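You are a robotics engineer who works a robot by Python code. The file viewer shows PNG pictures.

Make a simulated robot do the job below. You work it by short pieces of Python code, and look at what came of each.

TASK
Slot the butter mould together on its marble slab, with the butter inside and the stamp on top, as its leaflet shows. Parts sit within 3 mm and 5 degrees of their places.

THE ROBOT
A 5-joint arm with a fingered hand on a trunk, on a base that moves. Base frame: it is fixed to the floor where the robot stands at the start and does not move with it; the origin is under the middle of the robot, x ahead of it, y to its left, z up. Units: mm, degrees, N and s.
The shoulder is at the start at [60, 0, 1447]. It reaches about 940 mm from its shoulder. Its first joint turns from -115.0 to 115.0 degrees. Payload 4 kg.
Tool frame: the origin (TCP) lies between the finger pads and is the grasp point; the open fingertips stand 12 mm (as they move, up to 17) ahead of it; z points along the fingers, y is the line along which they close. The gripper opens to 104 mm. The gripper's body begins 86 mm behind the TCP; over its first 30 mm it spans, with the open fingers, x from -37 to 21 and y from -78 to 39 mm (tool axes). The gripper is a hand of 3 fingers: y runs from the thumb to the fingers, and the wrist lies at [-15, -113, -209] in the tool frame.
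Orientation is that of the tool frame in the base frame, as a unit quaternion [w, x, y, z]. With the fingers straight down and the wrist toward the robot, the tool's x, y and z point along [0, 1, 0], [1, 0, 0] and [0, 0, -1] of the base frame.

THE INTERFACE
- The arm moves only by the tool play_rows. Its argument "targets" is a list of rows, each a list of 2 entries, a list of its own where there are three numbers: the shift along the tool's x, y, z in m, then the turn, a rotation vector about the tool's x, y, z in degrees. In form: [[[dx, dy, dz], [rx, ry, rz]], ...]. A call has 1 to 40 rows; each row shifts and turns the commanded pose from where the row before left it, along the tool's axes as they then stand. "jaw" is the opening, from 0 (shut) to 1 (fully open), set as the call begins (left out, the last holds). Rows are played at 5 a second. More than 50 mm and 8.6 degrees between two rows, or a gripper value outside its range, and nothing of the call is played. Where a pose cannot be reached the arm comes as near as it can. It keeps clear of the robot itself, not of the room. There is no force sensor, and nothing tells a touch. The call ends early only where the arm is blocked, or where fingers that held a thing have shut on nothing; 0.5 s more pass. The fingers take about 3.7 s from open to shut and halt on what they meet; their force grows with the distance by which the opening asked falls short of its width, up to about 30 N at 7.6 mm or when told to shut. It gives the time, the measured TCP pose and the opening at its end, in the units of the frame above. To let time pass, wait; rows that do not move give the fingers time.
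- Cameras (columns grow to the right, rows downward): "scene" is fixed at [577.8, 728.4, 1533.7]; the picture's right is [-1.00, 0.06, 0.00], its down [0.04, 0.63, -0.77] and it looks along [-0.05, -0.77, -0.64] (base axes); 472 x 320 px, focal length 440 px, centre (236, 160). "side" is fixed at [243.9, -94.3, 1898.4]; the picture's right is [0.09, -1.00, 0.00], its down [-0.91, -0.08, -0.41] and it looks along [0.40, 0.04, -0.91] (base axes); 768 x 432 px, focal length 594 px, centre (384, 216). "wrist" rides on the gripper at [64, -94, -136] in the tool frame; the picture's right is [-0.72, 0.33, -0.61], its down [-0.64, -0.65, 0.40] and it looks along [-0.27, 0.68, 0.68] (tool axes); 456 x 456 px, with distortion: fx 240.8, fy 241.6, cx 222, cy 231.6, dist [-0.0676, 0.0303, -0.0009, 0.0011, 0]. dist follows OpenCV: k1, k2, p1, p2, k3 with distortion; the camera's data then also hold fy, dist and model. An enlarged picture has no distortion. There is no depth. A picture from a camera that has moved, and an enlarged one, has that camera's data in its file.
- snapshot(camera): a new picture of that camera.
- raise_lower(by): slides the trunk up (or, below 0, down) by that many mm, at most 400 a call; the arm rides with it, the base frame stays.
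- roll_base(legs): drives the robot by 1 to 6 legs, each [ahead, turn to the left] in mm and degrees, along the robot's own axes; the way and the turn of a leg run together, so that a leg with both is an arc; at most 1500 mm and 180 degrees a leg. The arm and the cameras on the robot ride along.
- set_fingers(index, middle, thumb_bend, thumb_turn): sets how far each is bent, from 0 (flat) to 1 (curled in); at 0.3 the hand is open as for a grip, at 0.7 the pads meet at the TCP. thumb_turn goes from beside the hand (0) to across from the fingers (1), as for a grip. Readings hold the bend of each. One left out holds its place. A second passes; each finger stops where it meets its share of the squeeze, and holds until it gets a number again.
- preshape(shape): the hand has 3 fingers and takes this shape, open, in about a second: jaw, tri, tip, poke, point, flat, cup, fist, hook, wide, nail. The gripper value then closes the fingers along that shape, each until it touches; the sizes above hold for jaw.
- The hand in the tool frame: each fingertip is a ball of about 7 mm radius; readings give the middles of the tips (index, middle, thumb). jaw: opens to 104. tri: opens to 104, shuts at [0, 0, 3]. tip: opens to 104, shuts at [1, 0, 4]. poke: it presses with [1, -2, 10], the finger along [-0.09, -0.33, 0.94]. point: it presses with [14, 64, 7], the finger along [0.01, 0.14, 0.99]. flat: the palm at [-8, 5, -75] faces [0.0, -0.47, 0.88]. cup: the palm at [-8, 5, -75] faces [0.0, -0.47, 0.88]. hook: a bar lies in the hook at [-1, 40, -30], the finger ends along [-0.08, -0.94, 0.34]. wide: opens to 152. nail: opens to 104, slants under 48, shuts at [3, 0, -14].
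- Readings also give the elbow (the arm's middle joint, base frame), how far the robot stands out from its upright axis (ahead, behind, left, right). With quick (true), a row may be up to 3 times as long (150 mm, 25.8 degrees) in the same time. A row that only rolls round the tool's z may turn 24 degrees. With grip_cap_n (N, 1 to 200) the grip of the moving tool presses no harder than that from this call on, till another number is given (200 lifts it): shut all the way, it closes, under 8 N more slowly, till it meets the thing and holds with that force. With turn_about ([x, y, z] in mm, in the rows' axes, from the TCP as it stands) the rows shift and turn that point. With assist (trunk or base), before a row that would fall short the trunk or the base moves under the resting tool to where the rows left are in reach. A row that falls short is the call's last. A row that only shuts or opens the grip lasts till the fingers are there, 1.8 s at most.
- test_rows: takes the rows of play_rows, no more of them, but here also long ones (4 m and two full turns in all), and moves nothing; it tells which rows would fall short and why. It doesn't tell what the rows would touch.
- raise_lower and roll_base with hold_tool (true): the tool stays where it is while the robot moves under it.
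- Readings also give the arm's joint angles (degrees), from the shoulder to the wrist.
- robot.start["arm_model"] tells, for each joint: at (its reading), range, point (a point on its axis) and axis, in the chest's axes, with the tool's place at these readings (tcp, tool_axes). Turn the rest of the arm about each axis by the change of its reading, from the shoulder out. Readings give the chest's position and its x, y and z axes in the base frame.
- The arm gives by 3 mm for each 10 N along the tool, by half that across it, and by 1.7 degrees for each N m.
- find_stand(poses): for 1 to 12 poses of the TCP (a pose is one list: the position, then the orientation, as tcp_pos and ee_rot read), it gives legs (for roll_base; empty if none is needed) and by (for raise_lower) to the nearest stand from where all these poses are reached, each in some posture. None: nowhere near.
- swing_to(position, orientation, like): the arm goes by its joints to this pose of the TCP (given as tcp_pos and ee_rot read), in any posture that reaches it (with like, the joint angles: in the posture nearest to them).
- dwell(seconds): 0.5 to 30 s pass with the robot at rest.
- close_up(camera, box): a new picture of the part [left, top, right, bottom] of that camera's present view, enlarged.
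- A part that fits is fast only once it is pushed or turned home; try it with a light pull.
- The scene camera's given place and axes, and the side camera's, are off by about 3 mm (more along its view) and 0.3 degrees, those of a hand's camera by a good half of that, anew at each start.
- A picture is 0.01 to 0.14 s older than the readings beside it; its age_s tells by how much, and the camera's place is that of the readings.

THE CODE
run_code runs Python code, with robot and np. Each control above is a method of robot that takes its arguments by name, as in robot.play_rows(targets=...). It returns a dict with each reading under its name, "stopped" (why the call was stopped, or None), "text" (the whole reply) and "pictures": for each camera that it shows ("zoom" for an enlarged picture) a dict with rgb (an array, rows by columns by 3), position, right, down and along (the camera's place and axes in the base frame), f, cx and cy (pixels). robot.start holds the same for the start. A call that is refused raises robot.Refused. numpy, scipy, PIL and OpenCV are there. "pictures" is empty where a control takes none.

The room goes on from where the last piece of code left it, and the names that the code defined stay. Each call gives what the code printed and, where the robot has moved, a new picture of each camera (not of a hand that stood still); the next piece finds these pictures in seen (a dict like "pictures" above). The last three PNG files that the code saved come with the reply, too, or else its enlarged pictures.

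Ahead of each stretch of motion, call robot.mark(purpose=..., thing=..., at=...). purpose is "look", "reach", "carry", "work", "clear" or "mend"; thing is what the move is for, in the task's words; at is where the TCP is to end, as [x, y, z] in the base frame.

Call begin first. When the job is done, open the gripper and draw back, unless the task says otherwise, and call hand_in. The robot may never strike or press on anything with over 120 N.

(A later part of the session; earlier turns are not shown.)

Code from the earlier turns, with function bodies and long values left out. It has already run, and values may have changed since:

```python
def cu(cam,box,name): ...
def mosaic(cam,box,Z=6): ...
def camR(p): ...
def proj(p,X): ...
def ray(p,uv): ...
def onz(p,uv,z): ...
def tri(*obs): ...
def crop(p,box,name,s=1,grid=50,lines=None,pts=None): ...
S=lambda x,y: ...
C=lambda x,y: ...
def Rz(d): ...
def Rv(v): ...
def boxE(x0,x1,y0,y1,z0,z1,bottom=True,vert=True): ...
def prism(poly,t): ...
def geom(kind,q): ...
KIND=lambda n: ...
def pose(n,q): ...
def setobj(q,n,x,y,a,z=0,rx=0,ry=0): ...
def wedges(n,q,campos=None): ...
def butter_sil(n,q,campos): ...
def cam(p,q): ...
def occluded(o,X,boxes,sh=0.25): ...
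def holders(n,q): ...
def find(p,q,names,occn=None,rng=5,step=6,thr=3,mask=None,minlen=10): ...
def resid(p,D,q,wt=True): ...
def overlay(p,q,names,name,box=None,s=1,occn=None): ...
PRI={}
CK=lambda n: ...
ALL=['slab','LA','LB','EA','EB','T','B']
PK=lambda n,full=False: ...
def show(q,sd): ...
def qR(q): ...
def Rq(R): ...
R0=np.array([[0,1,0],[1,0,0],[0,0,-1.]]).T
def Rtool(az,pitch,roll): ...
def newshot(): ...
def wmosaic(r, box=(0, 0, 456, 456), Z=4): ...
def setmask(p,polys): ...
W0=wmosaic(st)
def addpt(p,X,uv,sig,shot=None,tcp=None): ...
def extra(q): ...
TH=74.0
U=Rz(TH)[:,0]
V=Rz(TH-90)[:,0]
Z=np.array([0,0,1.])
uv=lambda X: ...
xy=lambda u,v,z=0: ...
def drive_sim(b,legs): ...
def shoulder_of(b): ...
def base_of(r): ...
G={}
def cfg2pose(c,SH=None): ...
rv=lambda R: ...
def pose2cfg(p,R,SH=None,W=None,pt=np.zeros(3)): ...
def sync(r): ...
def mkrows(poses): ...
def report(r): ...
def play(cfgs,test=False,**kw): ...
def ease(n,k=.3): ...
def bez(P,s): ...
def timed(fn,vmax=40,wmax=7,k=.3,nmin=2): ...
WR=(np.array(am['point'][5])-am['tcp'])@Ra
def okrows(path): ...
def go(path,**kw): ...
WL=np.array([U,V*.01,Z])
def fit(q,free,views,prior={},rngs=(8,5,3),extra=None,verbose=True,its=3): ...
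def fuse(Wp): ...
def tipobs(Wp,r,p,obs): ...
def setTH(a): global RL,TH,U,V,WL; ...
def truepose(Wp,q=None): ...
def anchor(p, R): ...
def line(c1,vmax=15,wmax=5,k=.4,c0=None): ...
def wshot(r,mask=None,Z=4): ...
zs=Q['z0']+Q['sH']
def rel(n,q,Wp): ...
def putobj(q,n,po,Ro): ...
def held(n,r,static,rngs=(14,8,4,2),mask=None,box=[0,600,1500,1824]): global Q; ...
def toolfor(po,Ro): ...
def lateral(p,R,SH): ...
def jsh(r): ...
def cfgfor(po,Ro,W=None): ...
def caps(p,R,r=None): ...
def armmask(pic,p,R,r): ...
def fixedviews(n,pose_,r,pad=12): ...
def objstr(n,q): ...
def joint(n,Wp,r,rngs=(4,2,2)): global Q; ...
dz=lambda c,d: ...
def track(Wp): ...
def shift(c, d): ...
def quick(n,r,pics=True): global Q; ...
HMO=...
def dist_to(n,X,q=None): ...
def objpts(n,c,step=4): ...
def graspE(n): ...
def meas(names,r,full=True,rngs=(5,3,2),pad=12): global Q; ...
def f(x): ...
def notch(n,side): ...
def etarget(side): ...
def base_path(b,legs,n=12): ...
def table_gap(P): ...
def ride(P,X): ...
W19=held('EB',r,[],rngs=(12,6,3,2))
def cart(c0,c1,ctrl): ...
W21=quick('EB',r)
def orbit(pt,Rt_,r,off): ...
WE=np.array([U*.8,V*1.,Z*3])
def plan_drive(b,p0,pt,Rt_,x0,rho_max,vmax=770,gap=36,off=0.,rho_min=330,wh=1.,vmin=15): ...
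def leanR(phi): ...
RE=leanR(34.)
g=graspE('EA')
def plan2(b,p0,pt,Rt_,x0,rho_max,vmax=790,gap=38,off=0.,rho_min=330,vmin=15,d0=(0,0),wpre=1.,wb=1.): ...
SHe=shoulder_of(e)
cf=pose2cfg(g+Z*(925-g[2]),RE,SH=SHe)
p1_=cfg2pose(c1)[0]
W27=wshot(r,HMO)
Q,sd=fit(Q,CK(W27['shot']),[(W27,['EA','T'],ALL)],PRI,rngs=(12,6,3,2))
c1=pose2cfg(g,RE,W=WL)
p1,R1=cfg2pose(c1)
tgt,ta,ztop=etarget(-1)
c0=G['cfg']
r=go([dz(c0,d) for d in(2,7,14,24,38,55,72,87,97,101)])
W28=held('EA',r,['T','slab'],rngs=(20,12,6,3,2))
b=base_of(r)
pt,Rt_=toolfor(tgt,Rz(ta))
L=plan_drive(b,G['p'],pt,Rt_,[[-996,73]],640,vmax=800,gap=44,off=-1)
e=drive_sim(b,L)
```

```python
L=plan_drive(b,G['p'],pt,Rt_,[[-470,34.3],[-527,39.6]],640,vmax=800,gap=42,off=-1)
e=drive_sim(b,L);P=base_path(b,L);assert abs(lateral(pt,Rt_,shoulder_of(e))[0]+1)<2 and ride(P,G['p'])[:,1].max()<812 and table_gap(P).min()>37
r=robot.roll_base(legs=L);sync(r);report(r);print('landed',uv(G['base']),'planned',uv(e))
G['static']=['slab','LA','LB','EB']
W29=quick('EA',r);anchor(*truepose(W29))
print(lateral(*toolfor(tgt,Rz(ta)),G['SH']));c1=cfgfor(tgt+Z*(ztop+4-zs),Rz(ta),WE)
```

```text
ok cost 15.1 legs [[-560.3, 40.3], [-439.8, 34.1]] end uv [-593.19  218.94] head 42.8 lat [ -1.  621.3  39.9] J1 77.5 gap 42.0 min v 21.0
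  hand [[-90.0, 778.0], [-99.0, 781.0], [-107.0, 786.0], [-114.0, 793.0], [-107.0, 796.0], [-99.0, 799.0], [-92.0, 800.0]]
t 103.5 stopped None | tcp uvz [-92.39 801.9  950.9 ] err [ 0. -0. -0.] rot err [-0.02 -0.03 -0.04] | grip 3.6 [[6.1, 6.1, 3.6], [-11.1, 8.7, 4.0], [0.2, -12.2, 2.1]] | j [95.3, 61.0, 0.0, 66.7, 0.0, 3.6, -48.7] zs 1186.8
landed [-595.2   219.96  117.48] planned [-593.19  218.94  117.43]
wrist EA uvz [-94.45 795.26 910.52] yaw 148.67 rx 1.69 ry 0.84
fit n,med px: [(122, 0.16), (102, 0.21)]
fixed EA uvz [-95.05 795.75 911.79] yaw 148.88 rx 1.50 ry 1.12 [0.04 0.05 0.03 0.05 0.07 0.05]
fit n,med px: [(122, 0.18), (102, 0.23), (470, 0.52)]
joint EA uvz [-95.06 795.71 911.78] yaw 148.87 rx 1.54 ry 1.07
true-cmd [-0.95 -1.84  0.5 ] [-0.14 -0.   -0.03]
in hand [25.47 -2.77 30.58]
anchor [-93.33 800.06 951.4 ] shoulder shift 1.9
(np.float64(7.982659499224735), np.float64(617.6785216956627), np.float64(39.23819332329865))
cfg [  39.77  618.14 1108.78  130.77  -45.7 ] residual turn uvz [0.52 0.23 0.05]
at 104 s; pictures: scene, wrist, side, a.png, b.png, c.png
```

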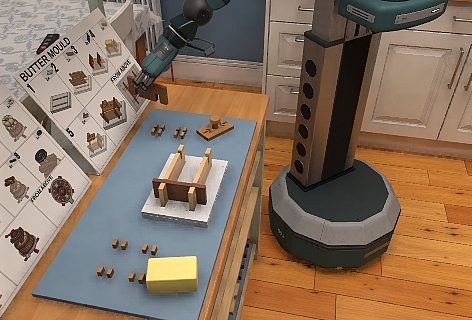

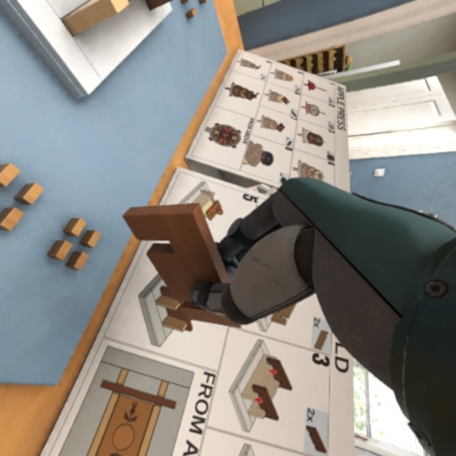

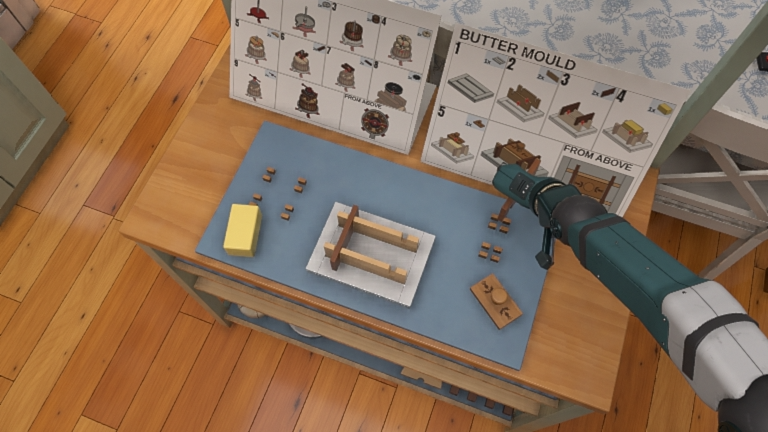

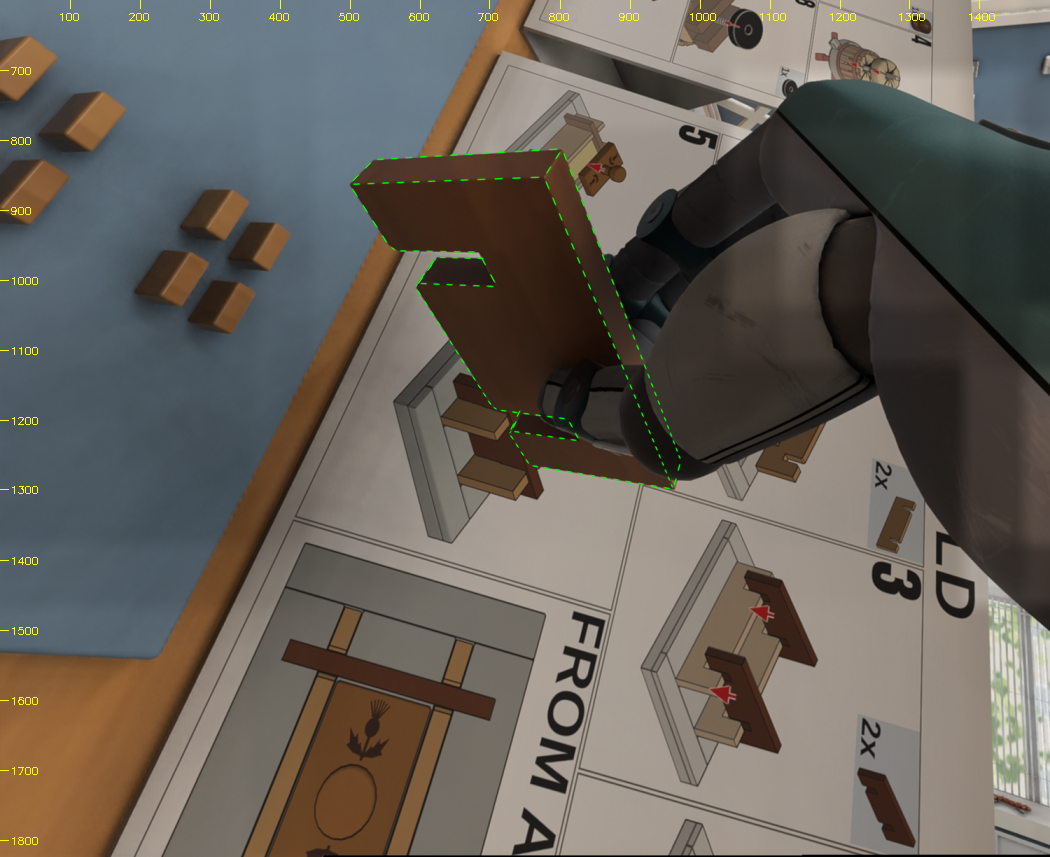

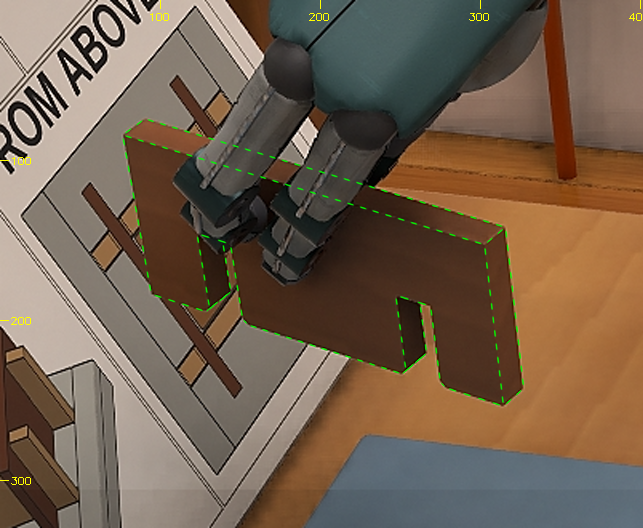

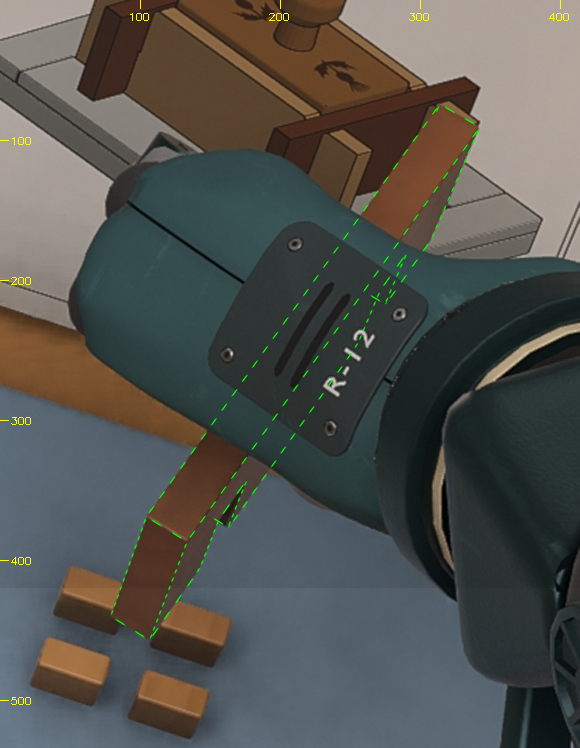

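```python
F=meas(['LA','LB','EB'],r);tgt,ta,ztop=etarget(-1);print(uv(tgt),ta,ztop,uv(notch('LA',-1)),uv(notch('LB',-1)))
c0=G['cfg'];c1=cfgfor(tgt+Z*(ztop+7-zs),Rz(ta),WE)
path=timed(lambda s:bez([c0,dz(c0*.1+c1*.9,24),dz(c1,20),c1],s),26,6,.5)
cl=[min(dist_to(n,objpts('EA',c)).min() for n in('EB','LA','LB')) for c in path];print(np.round(cl));assert min(cl)>5
r=go(path)
W30=quick('EA',r);print(uv(tgt),ta)
anchor(*truepose(W30));c1=cfgfor(tgt+Z*(ztop+2-zs),Rz(ta),WE)
```

```text
fit n,med px: [(524, 0.2), (618, 0.3)]
LA uvz [128.78 660.63 825.2 ] yaw 74.83 rx -0.30 ry 0.01 sd [0.08 0.04 0.02 0.06 0.09 0.04]
LB uvz [128.43 593.52 825.19] yaw 74.29 rx -0.24 ry 0.02 sd [0.08 0.04 0.02 0.05 0.09 0.04]
EB uvz [182.44 627.07 833.14] yaw 165.03 rx 0.03 ry 0.11 sd [0.04 0.05 0.04 0.05 0.08 0.06]
[ 75.13 626.77 832.36] 164.86643511383173 884.6058792178342 [ 75.3  660.55 884.61] [ 74.97 592.99 884.61]
cfg [  39.81  617.89 1111.47  130.7   -46.17] residual turn uvz [0.19 0.08 0.02]
[144. 137. 126. 112.  96.  77.  60.  46.  37.  30.  27.  25.  22.  16.  10.   7.]
t 107.2 stopped None | tcp uvz [ 76.97 632.08 933.2 ] err [0.1  0.74 2.  ] rot err [-0.02  0.06  0.  ] | grip 3.5 [[6.1, 6.1, 3.6], [-10.8, 6.4, 2.7], [0.3, -14.3, 2.7]] | j [77.6, 63.3, 0.0, 65.8, 0.0, 1.6, -46.0] zs 1186.8
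wrist EA uvz [ 74.61 626.85 893.01] yaw 165.76 rx -0.69 ry -0.43
fit n,med px: [(162, 0.19), (100, 0.17)]
fixed EA uvz [ 74.33 626.83 893.05] yaw 165.75 rx -0.78 ry -0.27 [0.03 0.04 0.03 0.04 0.07 0.05]
fit n,med px: [(162, 0.2), (100, 0.25), (1049, 0.36)]
joint EA uvz [ 74.38 626.79 893.11] yaw 165.75 rx -0.81 ry -0.32
true-cmd [-0.17  0.45  1.61] [-0.12  0.07 -0.03]
in hand [25.95 -3.4  30.36]
[ 75.13 626.77 832.36] 164.86643511383173
anchor [ 76.7  631.8  932.81] shoulder shift 0.8
cfg [  39.66  621.41 1108.43  131.36  -45.21] residual turn uvz [1.43 0.62 0.12]
at 107 s; pictures: scene, wrist, side, a.png, b.png, c.png
```

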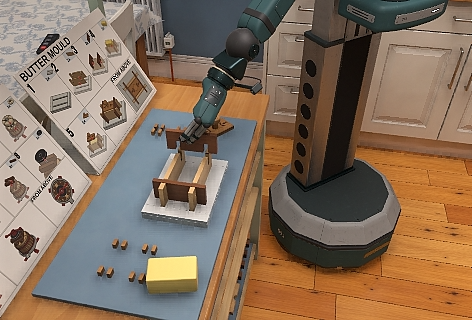

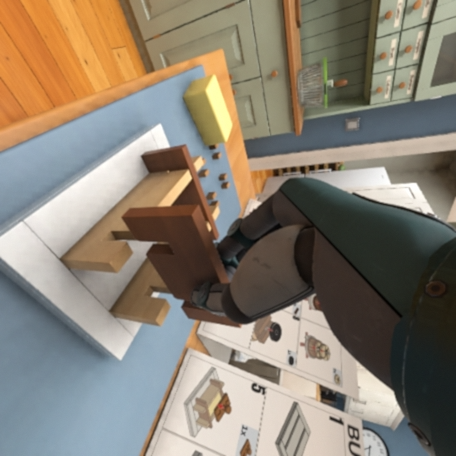

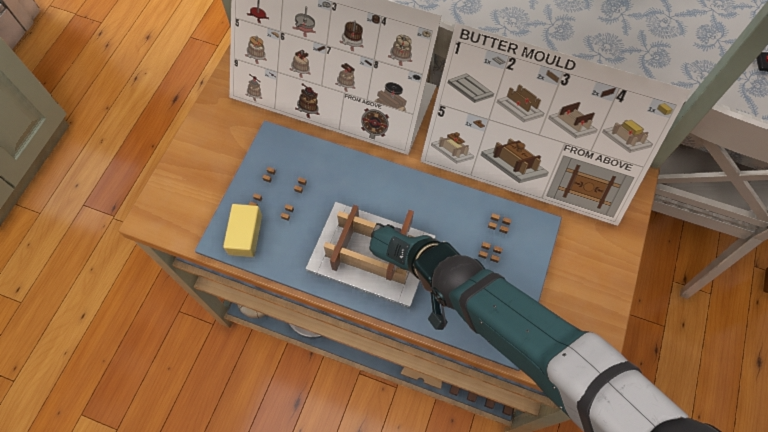

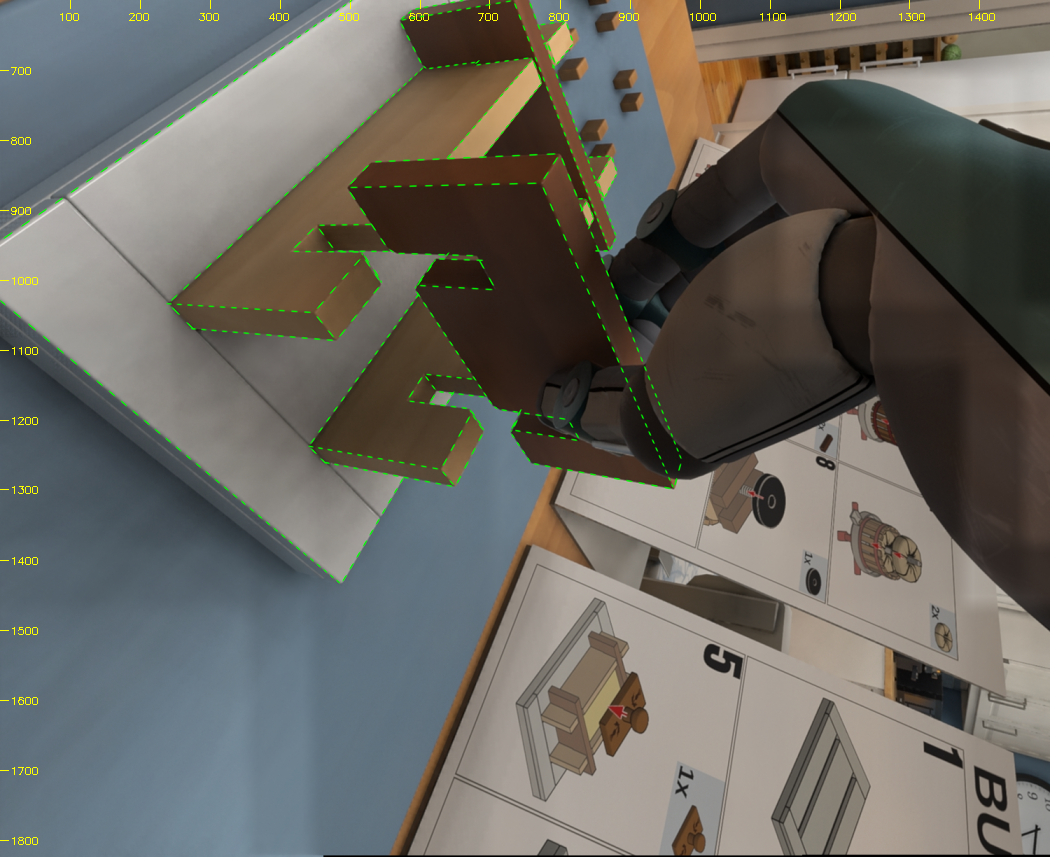

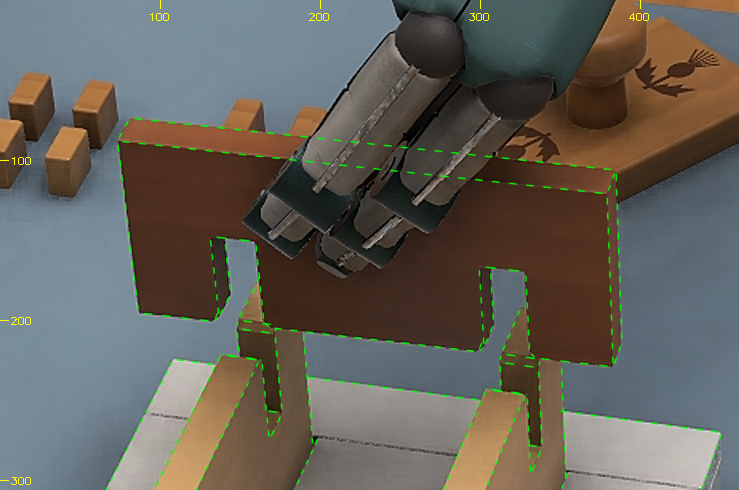

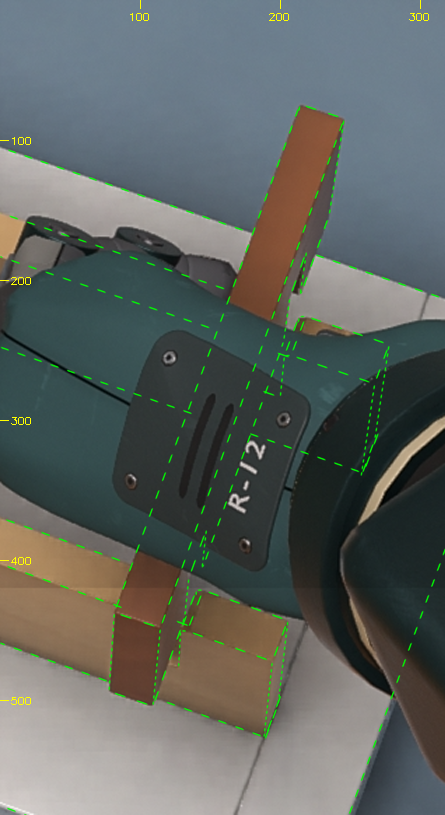

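```python
WE=np.array([U*.9,V*1.,Z*2.2])
def ecfg(zb):
    c=cfgfor(np.r_[tgt[:2],zb],Rz(ta),WE);p,R=cfg2pose(c);zz=R@G['rel'][1][:,2]
    return shift(c,(-30*zz@U,-6*zz@V,0))
c0=G['cfg'];c1=ecfg(861.)
D=c0[2]-c1[2];path=[]
for k,e in enumerate(ease(10,.45)):
    w=min(1,(k+1)/2.5);c=c0+(c1-c0)*w;c[2]=c0[2]-D*e;path.append(c)
print([round(float(min(dist_to(n,objpts('EA',c,1)).min() for n in('LA','LB'))),2) for c in path])
r=go(path)
W31=quick('EA',r);print(uv(tgt),ta)
```

```text
cfg [  39.68  620.76 1082.38  131.2   -45.38] residual turn uvz [1.23 0.68 0.25]
[7.1, 4.18, 1.82, 0.34, 0.32, 0.29, 0.27, 0.25, 0.24, 0.24]
t 109.4 stopped None | tcp uvz [ 78.99 633.39 898.8 ] err [ 1.15  1.09 -1.81] rot err [ 0.1  -0.09  0.13] | grip 3.5 [[4.8, 5.7, 3.9], [-10.8, 6.4, 2.7], [0.3, -14.3, 2.7]] | j [77.6, 67.7, 0.0, 62.6, 0.0, 0.9, -45.3] zs 1186.8
wrist EA uvz [ 76.13 626.8  859.62] yaw 165.65 rx -0.68 ry -1.24
fit n,med px: [(131, 0.21), (99, 0.19)]
fixed EA uvz [ 75.95 626.92 859.47] yaw 165.54 rx -0.66 ry -1.10 [0.04 0.04 0.03 0.05 0.07 0.05]
fit n,med px: [(131, 0.2), (99, 0.17), (924, 0.38)]
joint EA uvz [ 75.97 626.87 859.55] yaw 165.53 rx -0.63 ry -1.17
true-cmd [ 0.64 -0.12 -1.84] [ 0.11 -0.07  0.07]
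in hand [25.39 -3.49 30.27]
[ 75.13 626.77 832.36] 164.86643511383173
at 109 s; pictures: scene, wrist, side, a.png, b.png, c.png
```

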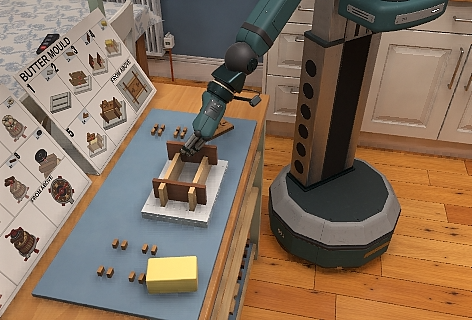

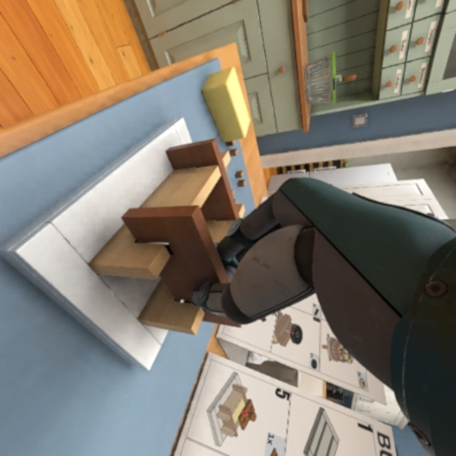

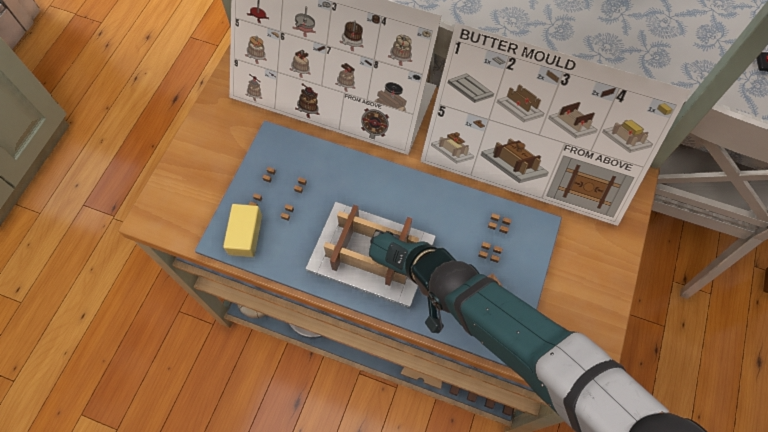

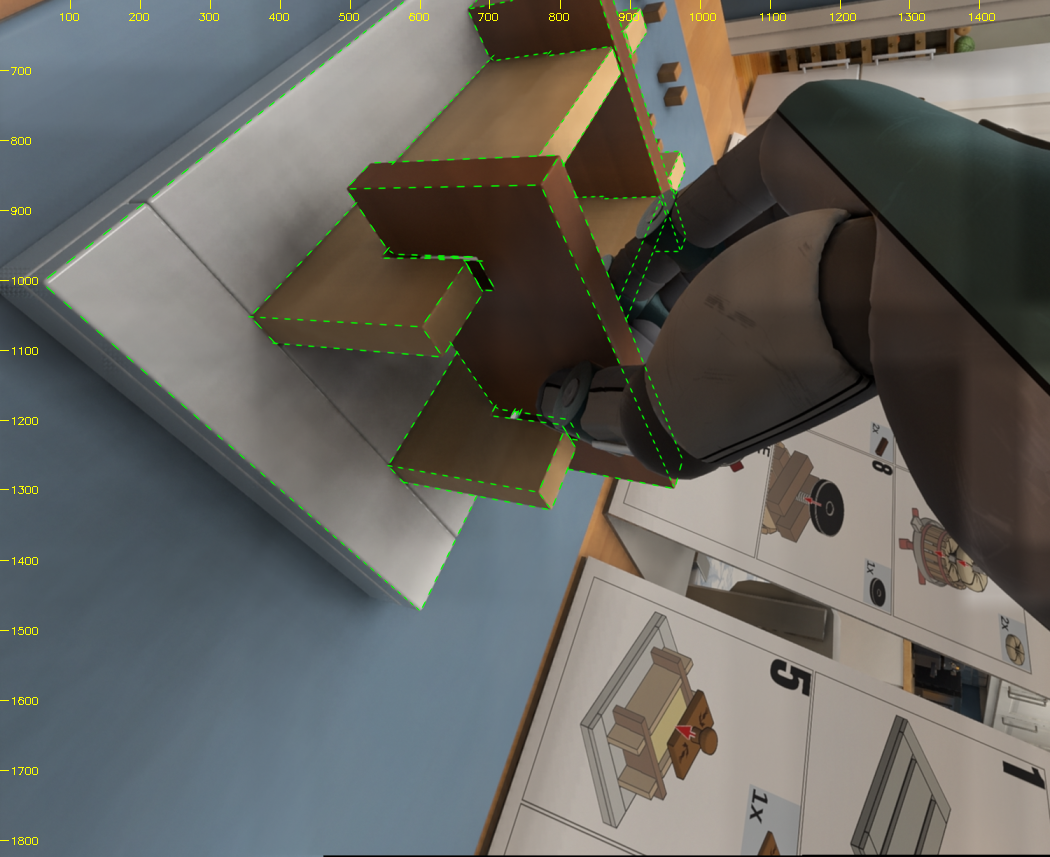

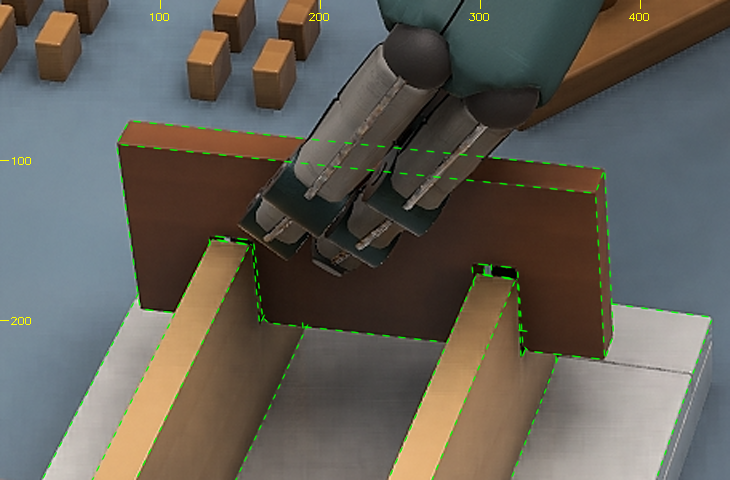

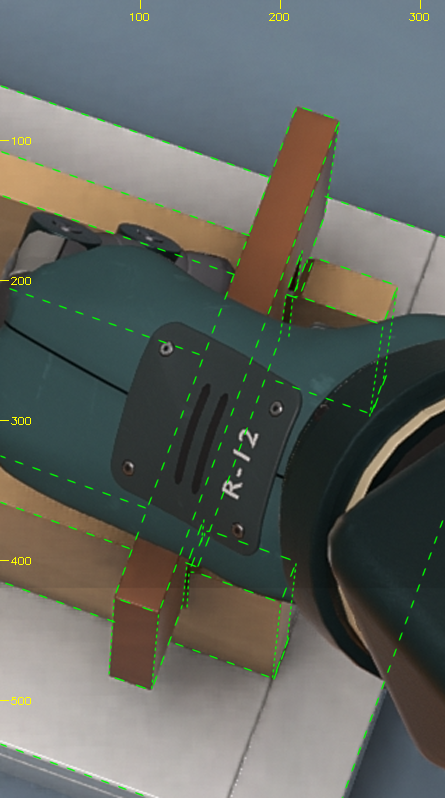

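```python
c0=G['cfg']
r=go([shift(c0,(-.55*min(1,e*6),-.25*min(1,e*6),-7*e)) for e in ease(4,.4)])
W32=quick('EA',r)
zb=pose('EA',Q)[0][2]
if zb<854:
    c0=G['cfg'];d=zb-833.1+1.7
    r=go([dz(c0,-d*e) for e in ease(7,.5)])
    W33=quick('EA',r)
```

```text
t 110.5 stopped None | tcp uvz [ 77.18 633.99 892.4 ] err [-0.1   1.94 -1.21] rot err [ 0.11 -0.05  0.03] | grip 3.5 [[4.8, 5.7, 3.9], [-10.8, 6.4, 2.7], [0.3, -14.3, 2.7]] | j [77.6, 68.5, 0.0, 62.5, 0.0, 0.3, -45.3] zs 1186.8
wrist EA uvz [ 75.25 626.45 852.4 ] yaw 165.00 rx -0.83 ry -1.41
fit n,med px: [(117, 0.16), (87, 0.13)]
fixed EA uvz [ 74.98 626.63 852.12] yaw 164.82 rx -0.70 ry -1.38 [0.04 0.04 0.03 0.06 0.07 0.05]
fit n,med px: [(117, 0.16), (87, 0.22), (890, 0.37)]
joint EA uvz [ 75.   626.57 852.2 ] yaw 164.79 rx -0.68 ry -1.43
true-cmd [ 0.02 -0.   -2.33] [ 0.08 -0.12  0.03]
in hand [25.48 -3.25 30.06]
t 112.2 stopped None | tcp uvz [ 77.76 632.69 871.9 ] err [ 0.47  0.64 -0.92] rot err [0.12 0.02 0.17] | grip 3.5 [[4.8, 5.7, 3.9], [-10.8, 6.4, 2.7], [0.3, -14.3, 2.7]] | j [77.6, 71.0, 0.0, 61.0, 0.0, -0.8, -45.3] zs 1186.9
wrist EA uvz [ 75.37 627.08 832.63] yaw 164.86 rx 0.20 ry -0.18
fit n,med px: [(110, 0.11), (85, 0.29)]
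fixed EA uvz [ 74.88 627.12 833.07] yaw 164.86 rx -0.11 ry 0.08 [0.05 0.06 0.03 0.06 0.09 0.06]
fit n,med px: [(110, 0.13), (85, 0.38), (868, 0.46)]
joint EA uvz [ 74.92 627.05 833.13] yaw 164.83 rx -0.11 ry 0.02
true-cmd [ 0.48 -0.44 -0.7 ] [0.06 0.03 0.08]
in hand [24.65 -3.88 30.43]
at 112 s; pictures: scene, wrist, side, a.png, b.png, c.png
```

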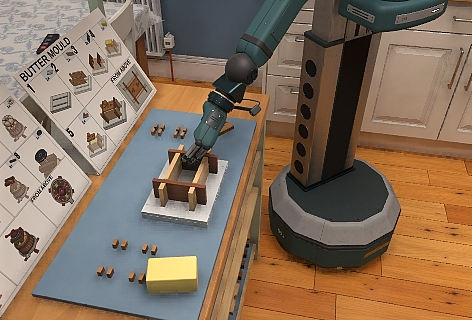

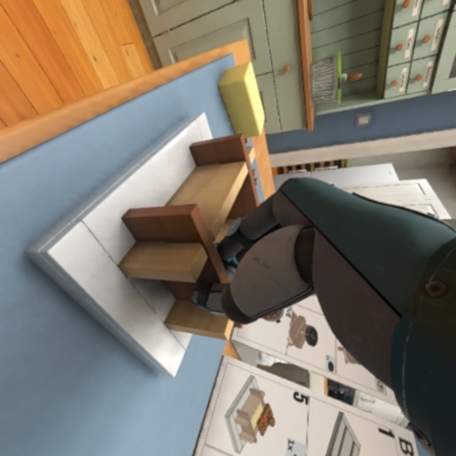

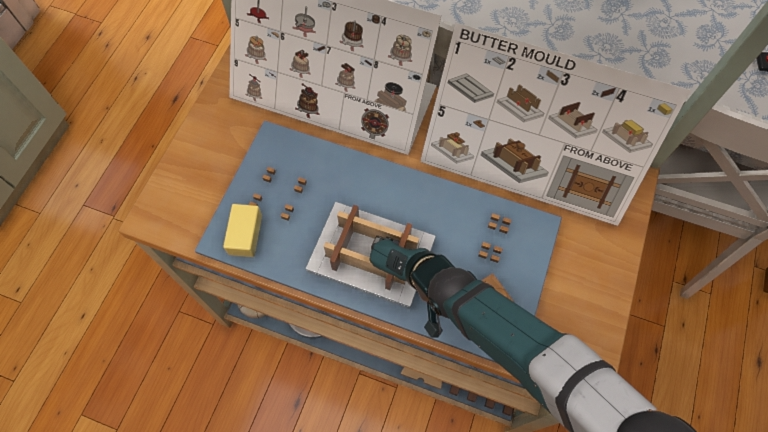

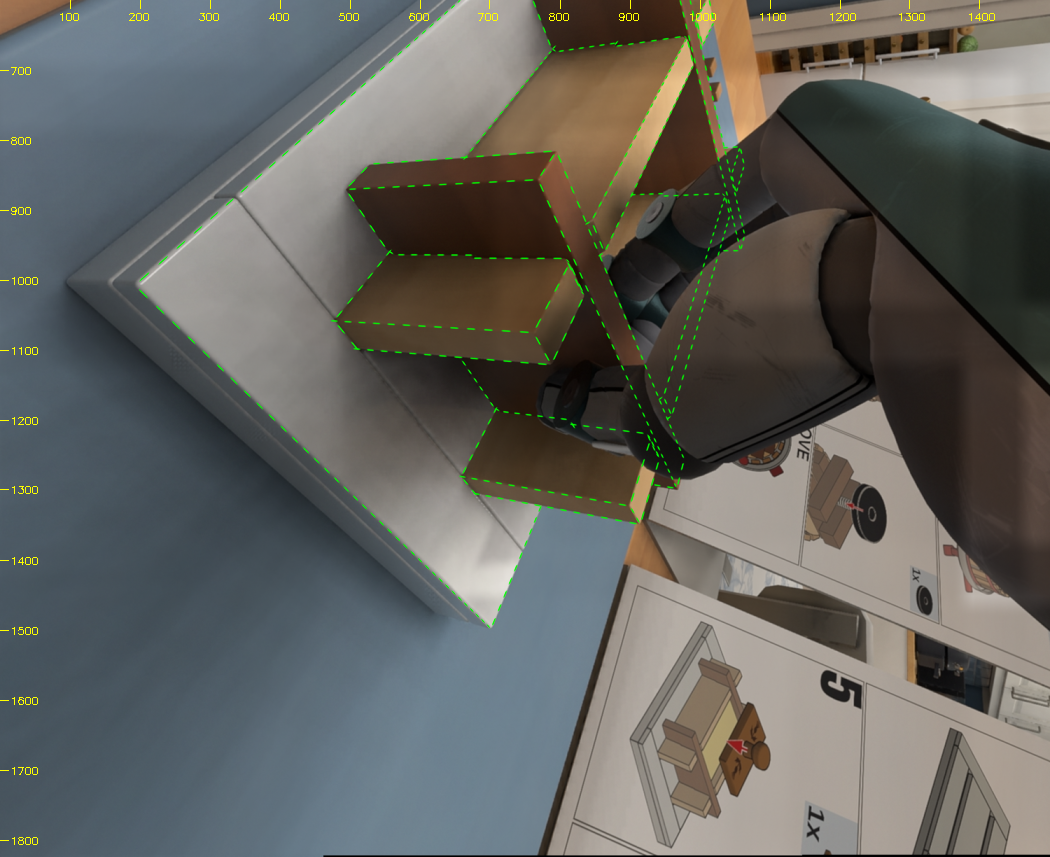

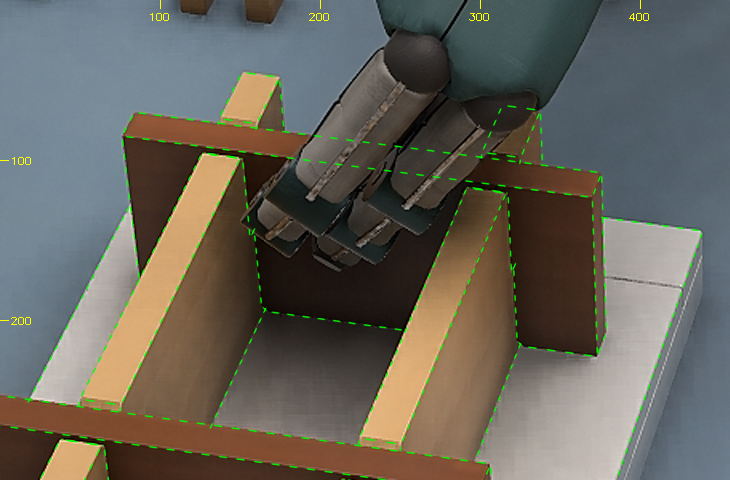

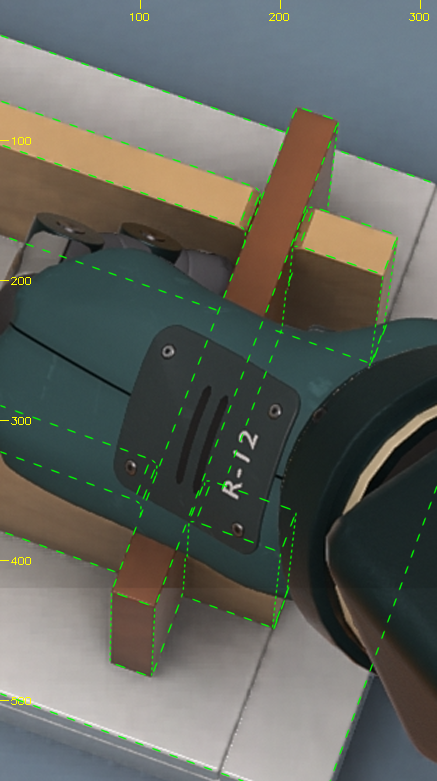

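```python
for nm,Wp in(('33',W33),('29',W29),('21',W21),('19',W19),('0',W0),('30',W30)):
    c=cam(Wp,Q);X=np.array([[577.8,728.4,1533.7],[577.8,728.4,800],[577.8,728.4,0]]);print(nm,proj(c,X).round().tolist(),((X-c['position'])@c['along']).round())
ring=lambda u,v,z=0:[xy(u+330*np.cos(a),v+330*np.sin(a),z) for a in np.linspace(0,6.28,40)]
c=cam(W0,Q);pts=np.array(ring(900,170));pts=pts[(pts-c['position'])@c['along']>100];crop(c,[0,0,1824,1824],'a.png',.5,200,pts=pts)
crop(W29,[0,0,1824,1824],'b.png',.5,200)
pb,Rb=pose('B',Q)
def buttR(phi):
    R=Rz(Q['B.a']-90)@R0;return R@Rv([0,phi,0])
b=base_of(r)
for phi in(10,14,18,22):
    RB=buttR(phi);g=pb+Z*(Q['bH']-5);print(phi,uv(RB[:,2]),uv(g+RB@WR))
    L,d,ok=plan2(b,G['p'],g,RB,[[500,-45],[900,-10],[150,-30]],600,vmax=790,d0=(-100,-50),gap=42)
```

```text
33 [[3358.0, -1324.0], [1027.0, -150.0], [237.0, 248.0]] [284. 585. 914.]
29 [[8592.0, -11305.0], [760.0, -1565.0], [-148.0, -436.0]] [ 74. 373. 700.]
21 [[4004.0, -1502.0], [1002.0, -113.0], [216.0, 250.0]] [215. 541. 896.]
19 [[-2624.0, 7976.0], [100.0, -6110.0], [-814.0, -1385.0]] [-144.  149.  468.]
0 [[2841.0, -4090.0], [649.0, 293.0], [375.0, 840.0]] [ 135.  634. 1178.]
30 [[2935.0, -1040.0], [943.0, -93.0], [198.0, 261.0]] [321. 615. 936.]
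10 [ 0.05  0.17 -0.98] [ 475.11  502.12 1052.9 ]
ok cost 26.7 pre [-159.  132.] legs [[564.3, -42.4], [421.1, -0.6], [579.9, -44.0]] end uv [862.3  228.73] head -44.2 lat [  0.  488.6 -77.1] J1 107.5 gap 42.0 min v 15.0
  hand [[-82.0, 764.0], [-78.0, 763.0], [-75.0, 763.0], [-71.0, 764.0], [67.0, 763.0], [204.0, 763.0], [342.0, 763.0], [343.0, 765.0], [345.0, 767.0], [345.0, 769.0]]
14 [ 0.06  0.23 -0.97] [ 471.4   488.55 1048.83]
ok cost 25.9 pre [-160.  128.] legs [[562.3, -42.3], [414.5, -0.8], [528.9, -40.2]] end uv [815.71 195.27] head -40.4 lat [  0.  465.6 -72.3] J1 106.4 gap 42.0 min v 15.0
  hand [[-82.0, 760.0], [-78.0, 759.0], [-73.0, 760.0], [-69.0, 761.0], [66.0, 760.0], [200.0, 760.0], [335.0, 760.0], [337.0, 762.0], [338.0, 765.0], [339.0, 767.0]]
18 [ 0.08  0.3  -0.95] [ 467.77  475.29 1043.79]
ok cost 25.1 pre [-160.  122.] legs [[558.8, -42.2], [400.0, -0.9], [490.4, -37.3]] end uv [767.86 170.86] head -37.5 lat [ -0.  438.9 -67.8] J1 104.9 gap 42.0 min v 15.0
  hand [[-83.0, 754.0], [-77.0, 754.0], [-72.0, 755.0], [-67.0, 757.0], [63.0, 756.0], [192.0, 755.0], [322.0, 755.0], [324.0, 758.0], [325.0, 762.0], [326.0, 765.0]]
22 [ 0.1   0.36 -0.93] [ 464.24  462.41 1037.81]
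ok cost 24.3 pre [-157.  116.] legs [[559.4, -42.2], [375.3, -1.0], [462.4, -35.1]] end uv [721.09 154.77] head -35.4 lat [  0.  409.8 -63.7] J1 102.9 gap 42.0 min v 15.0
  hand [[-80.0, 748.0], [-73.0, 748.0], [-66.0, 750.0], [-60.0, 754.0], [60.0, 753.0], [181.0, 753.0], [302.0, 753.0], [305.0, 757.0], [307.0, 761.0], [309.0, 766.0]]
at 112 s; pictures: a.png, b.png
```

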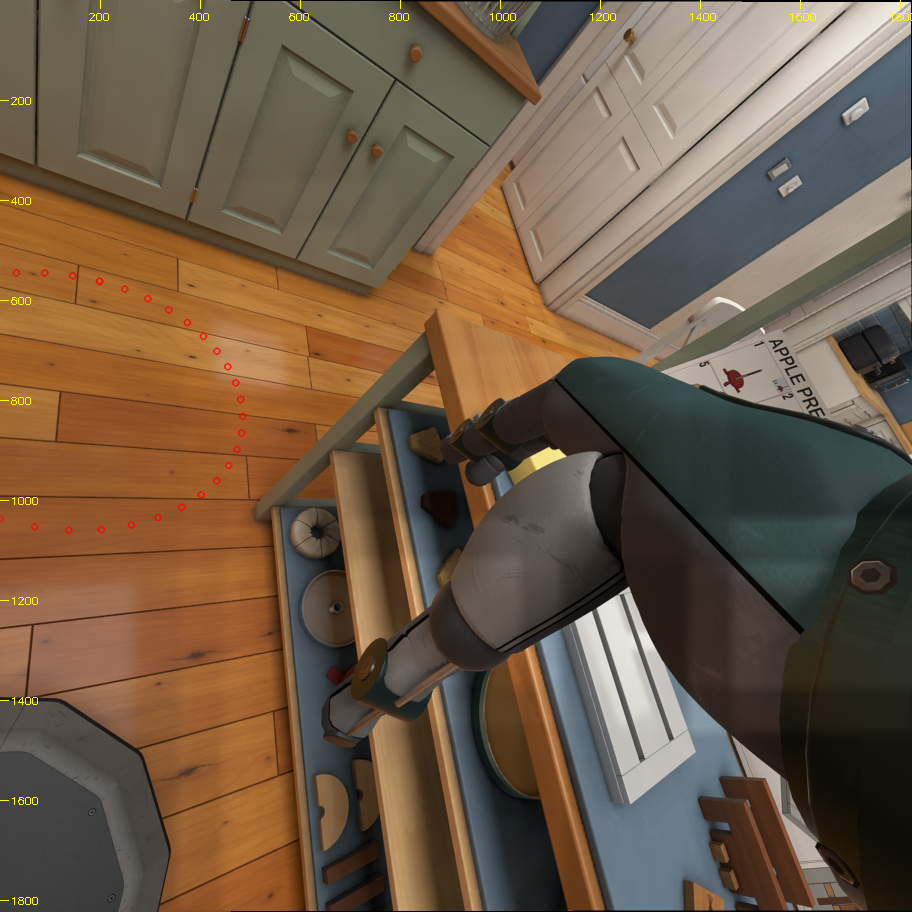

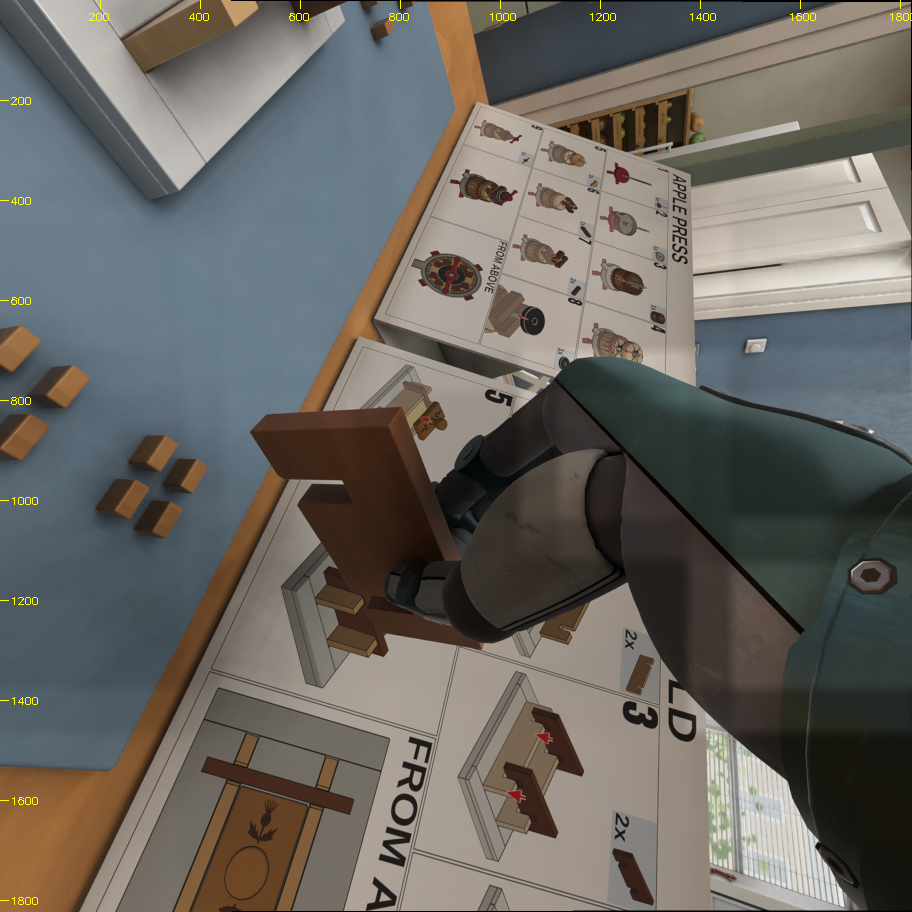

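```python
RB=buttR(18);g=pb+Z*(Q['bH']-5)
L,d,ok=plan2(b,G['p'],g,RB,[[560,-42],[400,0],[490,-37]],600,vmax=670,d0=(-200,0),gap=48)
assert ok
e=drive_sim(b,L);cf=pose2cfg(g,RB,SH=shoulder_of(e));c0=G['cfg']
pm=G['p']+xy(*d);pm[2]=935
c1=np.r_[c0[:3],cf[3:]];c1=shift(c1,uv(pm-cfg2pose(c1)[0]));print(c0,c1,cf)
robot.mark(purpose='clear',thing='second end board',at=pm.tolist())
cs=dz(c0,1.2);cu_=dz(c0,32)
def fn(s):
    return cs+(cu_-cs)*s/.2 if s<.2 else bez([cu_,dz(c0,75),dz((c0+c1)/2,35),c1],(s-.2)/.8)
path=[dz(c0,.8),cs,cs]+timed(fn,34,8,.4)
print(np.array([uv(cfg2pose(c)[0]) for c in path]).round().tolist())
r=go(path,jaw=0.72)
robot.mark(purpose='reach',thing='butter',at=g.tolist())
r=robot.roll_base(legs=L);sync(r);report(r);print('landed',uv(G['base']),'planned',uv(e),r.get('cut short'))
HMW=[(820,930),(960,780),(1150,695),(1824,880),(1824,1824),(1630,1824),(1550,1570),(1380,1440),(1230,1240),(1000,1370),(850,1440),(700,1440),(650,1330),(720,1220),(880,1170),(880,1040)]
W34=wshot(r,HMW)
Q,sd=fit(Q,CK(W34['shot']),[(W34,['slab','LA','LB','EA','EB','B'],ALL)],PRI,rngs=(12,6,3,2));show(Q,sd);track(W34)
print(uv(truepose(W34)[0]),uv(g),uv(rv(truepose(W34)[1]@RB.T)))
overlay(W34,Q,ALL,'a.png',[0,300,1500,1824],.6)
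```

```text
ok cost 25.6 pre [-226.   38.] legs [[456.1, -38.4], [534.0, -3.7], [460.6, -40.9]] end uv [772.66 166.38] head -40.1 lat [ -0.  442.8 -67.8] J1 102.3 gap 43.0 min v 15.0
  hand [[-149.0, 670.0], [-138.0, 667.0], [-126.0, 667.0], [-115.0, 670.0], [49.0, 659.0], [213.0, 652.0], [378.0, 648.0], [380.0, 653.0], [381.0, 659.0], [380.0, 665.0]]
[  39.69  620.38 1054.58  131.2   -45.38] [  20.98  499.25 1129.3   139.42   28.36] [ -67.8   442.84 1043.79  139.42   28.36]
[[77.0, 632.0, 874.0], [77.0, 632.0, 874.0], [77.0, 632.0, 874.0], [77.0, 632.0, 878.0], [77.0, 632.0, 888.0], [77.0, 632.0, 905.0], [67.0, 635.0, 922.0], [49.0, 640.0, 928.0], [29.0, 645.0, 931.0], [9.0, 649.0, 932.0], [-11.0, 653.0, 933.0], [-31.0, 656.0, 933.0], [-50.0, 659.0, 933.0], [-69.0, 662.0, 933.0], [-88.0, 664.0, 933.0], [-105.0, 666.0, 933.0], [-120.0, 667.0, 934.0], [-132.0, 669.0, 934.0], [-141.0, 669.0, 935.0], [-147.0, 670.0, 935.0], [-149.0, 670.0, 935.0]]
t 117.8 stopped None | tcp uvz [-148.55  670.81  933.3 ] err [ 0.27  0.81 -1.7 ] rot err [ 0.09 -0.03  0.18] | grip 76.1 [[6.2, 43.8, 4.4], [-12.8, 44.9, 3.8], [0.0, -45.6, 2.6]] | j [96.3, 45.5, 0.0, 100.0, 0.0, -6.0, 28.4] zs 1186.8
t 126.0 stopped None | tcp uvz [374.21 660.5  933.5 ] err [ 0.  0. -0.] rot err [ 0.03 -0.03 -0.03] | grip 76.1 [[6.2, 43.8, 4.4], [-12.8, 44.9, 3.8], [0.0, -45.6, 2.6]] | j [96.3, 45.5, 0.0, 100.0, 0.0, -6.1, 28.7] zs 1188.5
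landed [765.09 162.8   34.48] planned [772.66 166.38  34.51] None
fit n,med px: [(155, 0.21)]
sh35.p0=-0.30(0.30)  sh35.p1=-0.16(0.31)  sh35.p2=0.12(0.37)  sh35.r0=-0.05(0.13)  sh35.r1=0.03(0.13)  sh35.r2=-0.04(0.11)
true-cmd [ 0.08 -0.32  0.05] [ 0.04 -0.08 -0.08]
[374.3  660.18 933.55] [379.23 581.47 849.49] [-0.14  0.15  5.65]
at 126 s; pictures: scene, wrist, side, a.png
```

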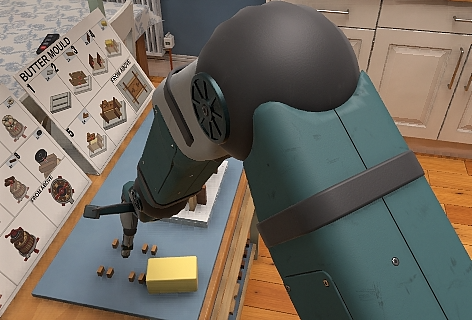

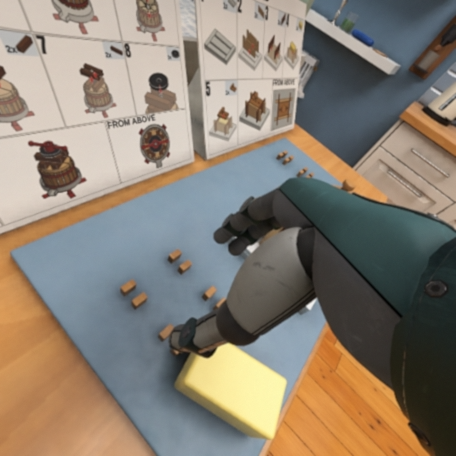

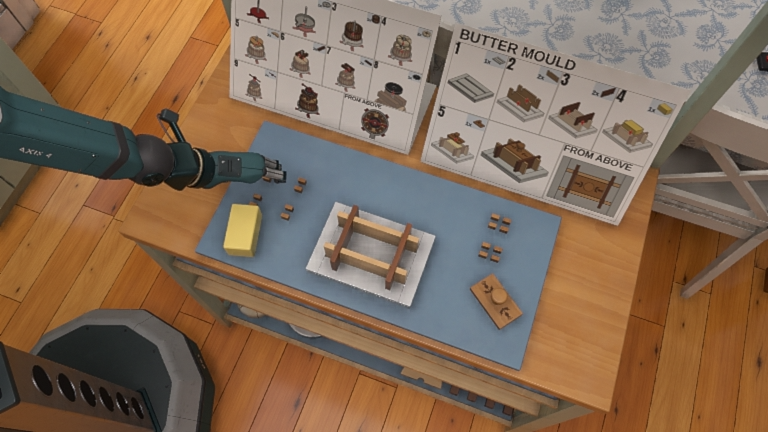

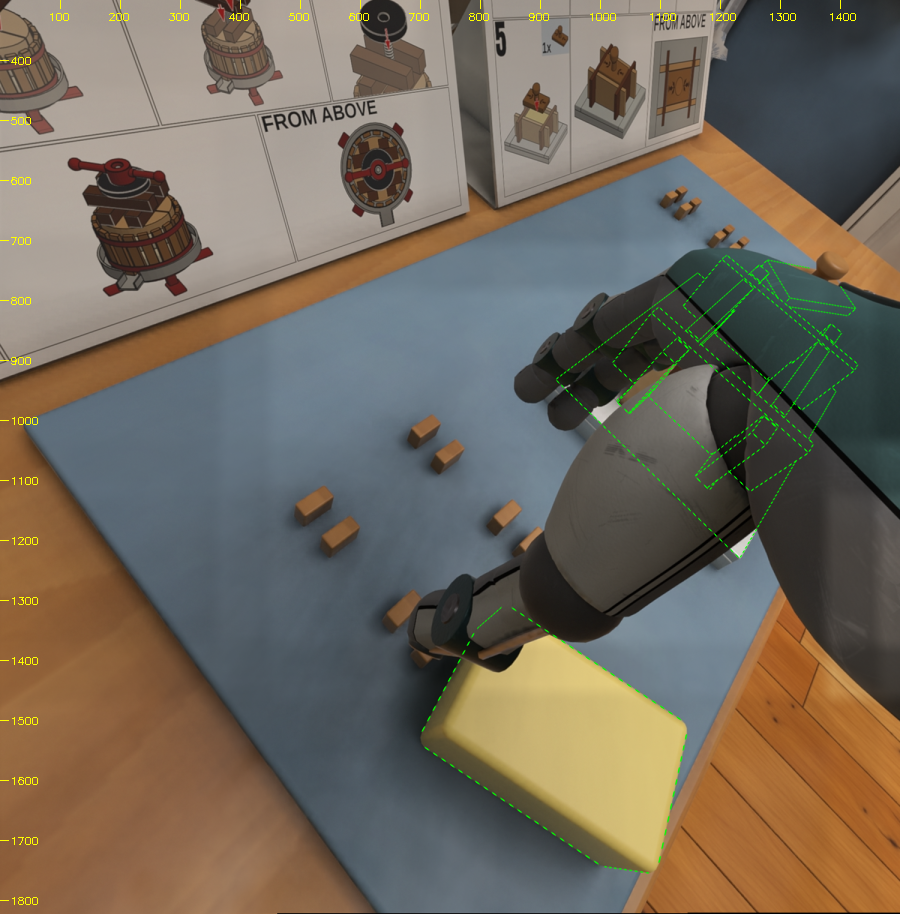

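```python
anchor(*truepose(W34))
yB=RB[:,1];WB=np.array([np.cross(yB,Z),yB*.01,Z]);g=pb+Z*(Q['bH']-5)+yB*1.0
c0=G['cfg'];c1=pose2cfg(g,RB,W=WB);p1,R1=cfg2pose(c1);print(c1,uv(rv(R1@RB.T)))
r=go(timed(lambda s:bez([c0,dz(c1,62),dz(c1,36),c1],s),20,5,.5))
W35=wshot(r,HMW)
Q,sd=fit(Q,CK(W35['shot']),[(W35,['slab','LA','LB','EA','EB','B'],ALL)],PRI,rngs=(12,6,3,2));show(Q,sd);track(W35)
p,R=truepose(W35);print((np.array(r['fingertips'])@R.T+p-pb)@Rb)
overlay(W35,Q,ALL,'a.png',[0,300,1500,1824],.6)
```

```text
anchor [374.3  660.18 933.55] shoulder shift 1.9
[ -67.31  439.56 1043.15  139.25   29.01] [-0.44  0.12  0.  ]
t 128.5 stopped None | tcp uvz [376.5  582.27 850.2 ] err [-1.76  0.54  0.71] rot err [ 0.15 -0.04  0.1 ] | grip 76.1 [[6.2, 43.8, 4.4], [-12.8, 44.9, 3.8], [0.0, -45.6, 2.6]] | j [101.7, 52.2, 0.0, 108.8, 0.0, -21.6, 28.8] zs 1188.5
fit n,med px: [(728, 0.31)]
sh36.p0=0.08(0.08)  sh36.p1=1.02(0.12)  sh36.p2=-0.03(0.20)  sh36.r0=0.01(0.04)  sh36.r1=-0.05(0.06)  sh36.r2=0.03(0.02)
true-cmd [-0.41 -0.09  0.47] [ 0.1  -0.02  0.13]
[[  7.17 -45.15  36.53]
 [-11.04 -46.29  31.12]
 [  0.52  44.23  36.3 ]]
at 129 s; pictures: scene, wrist, side, a.png
```

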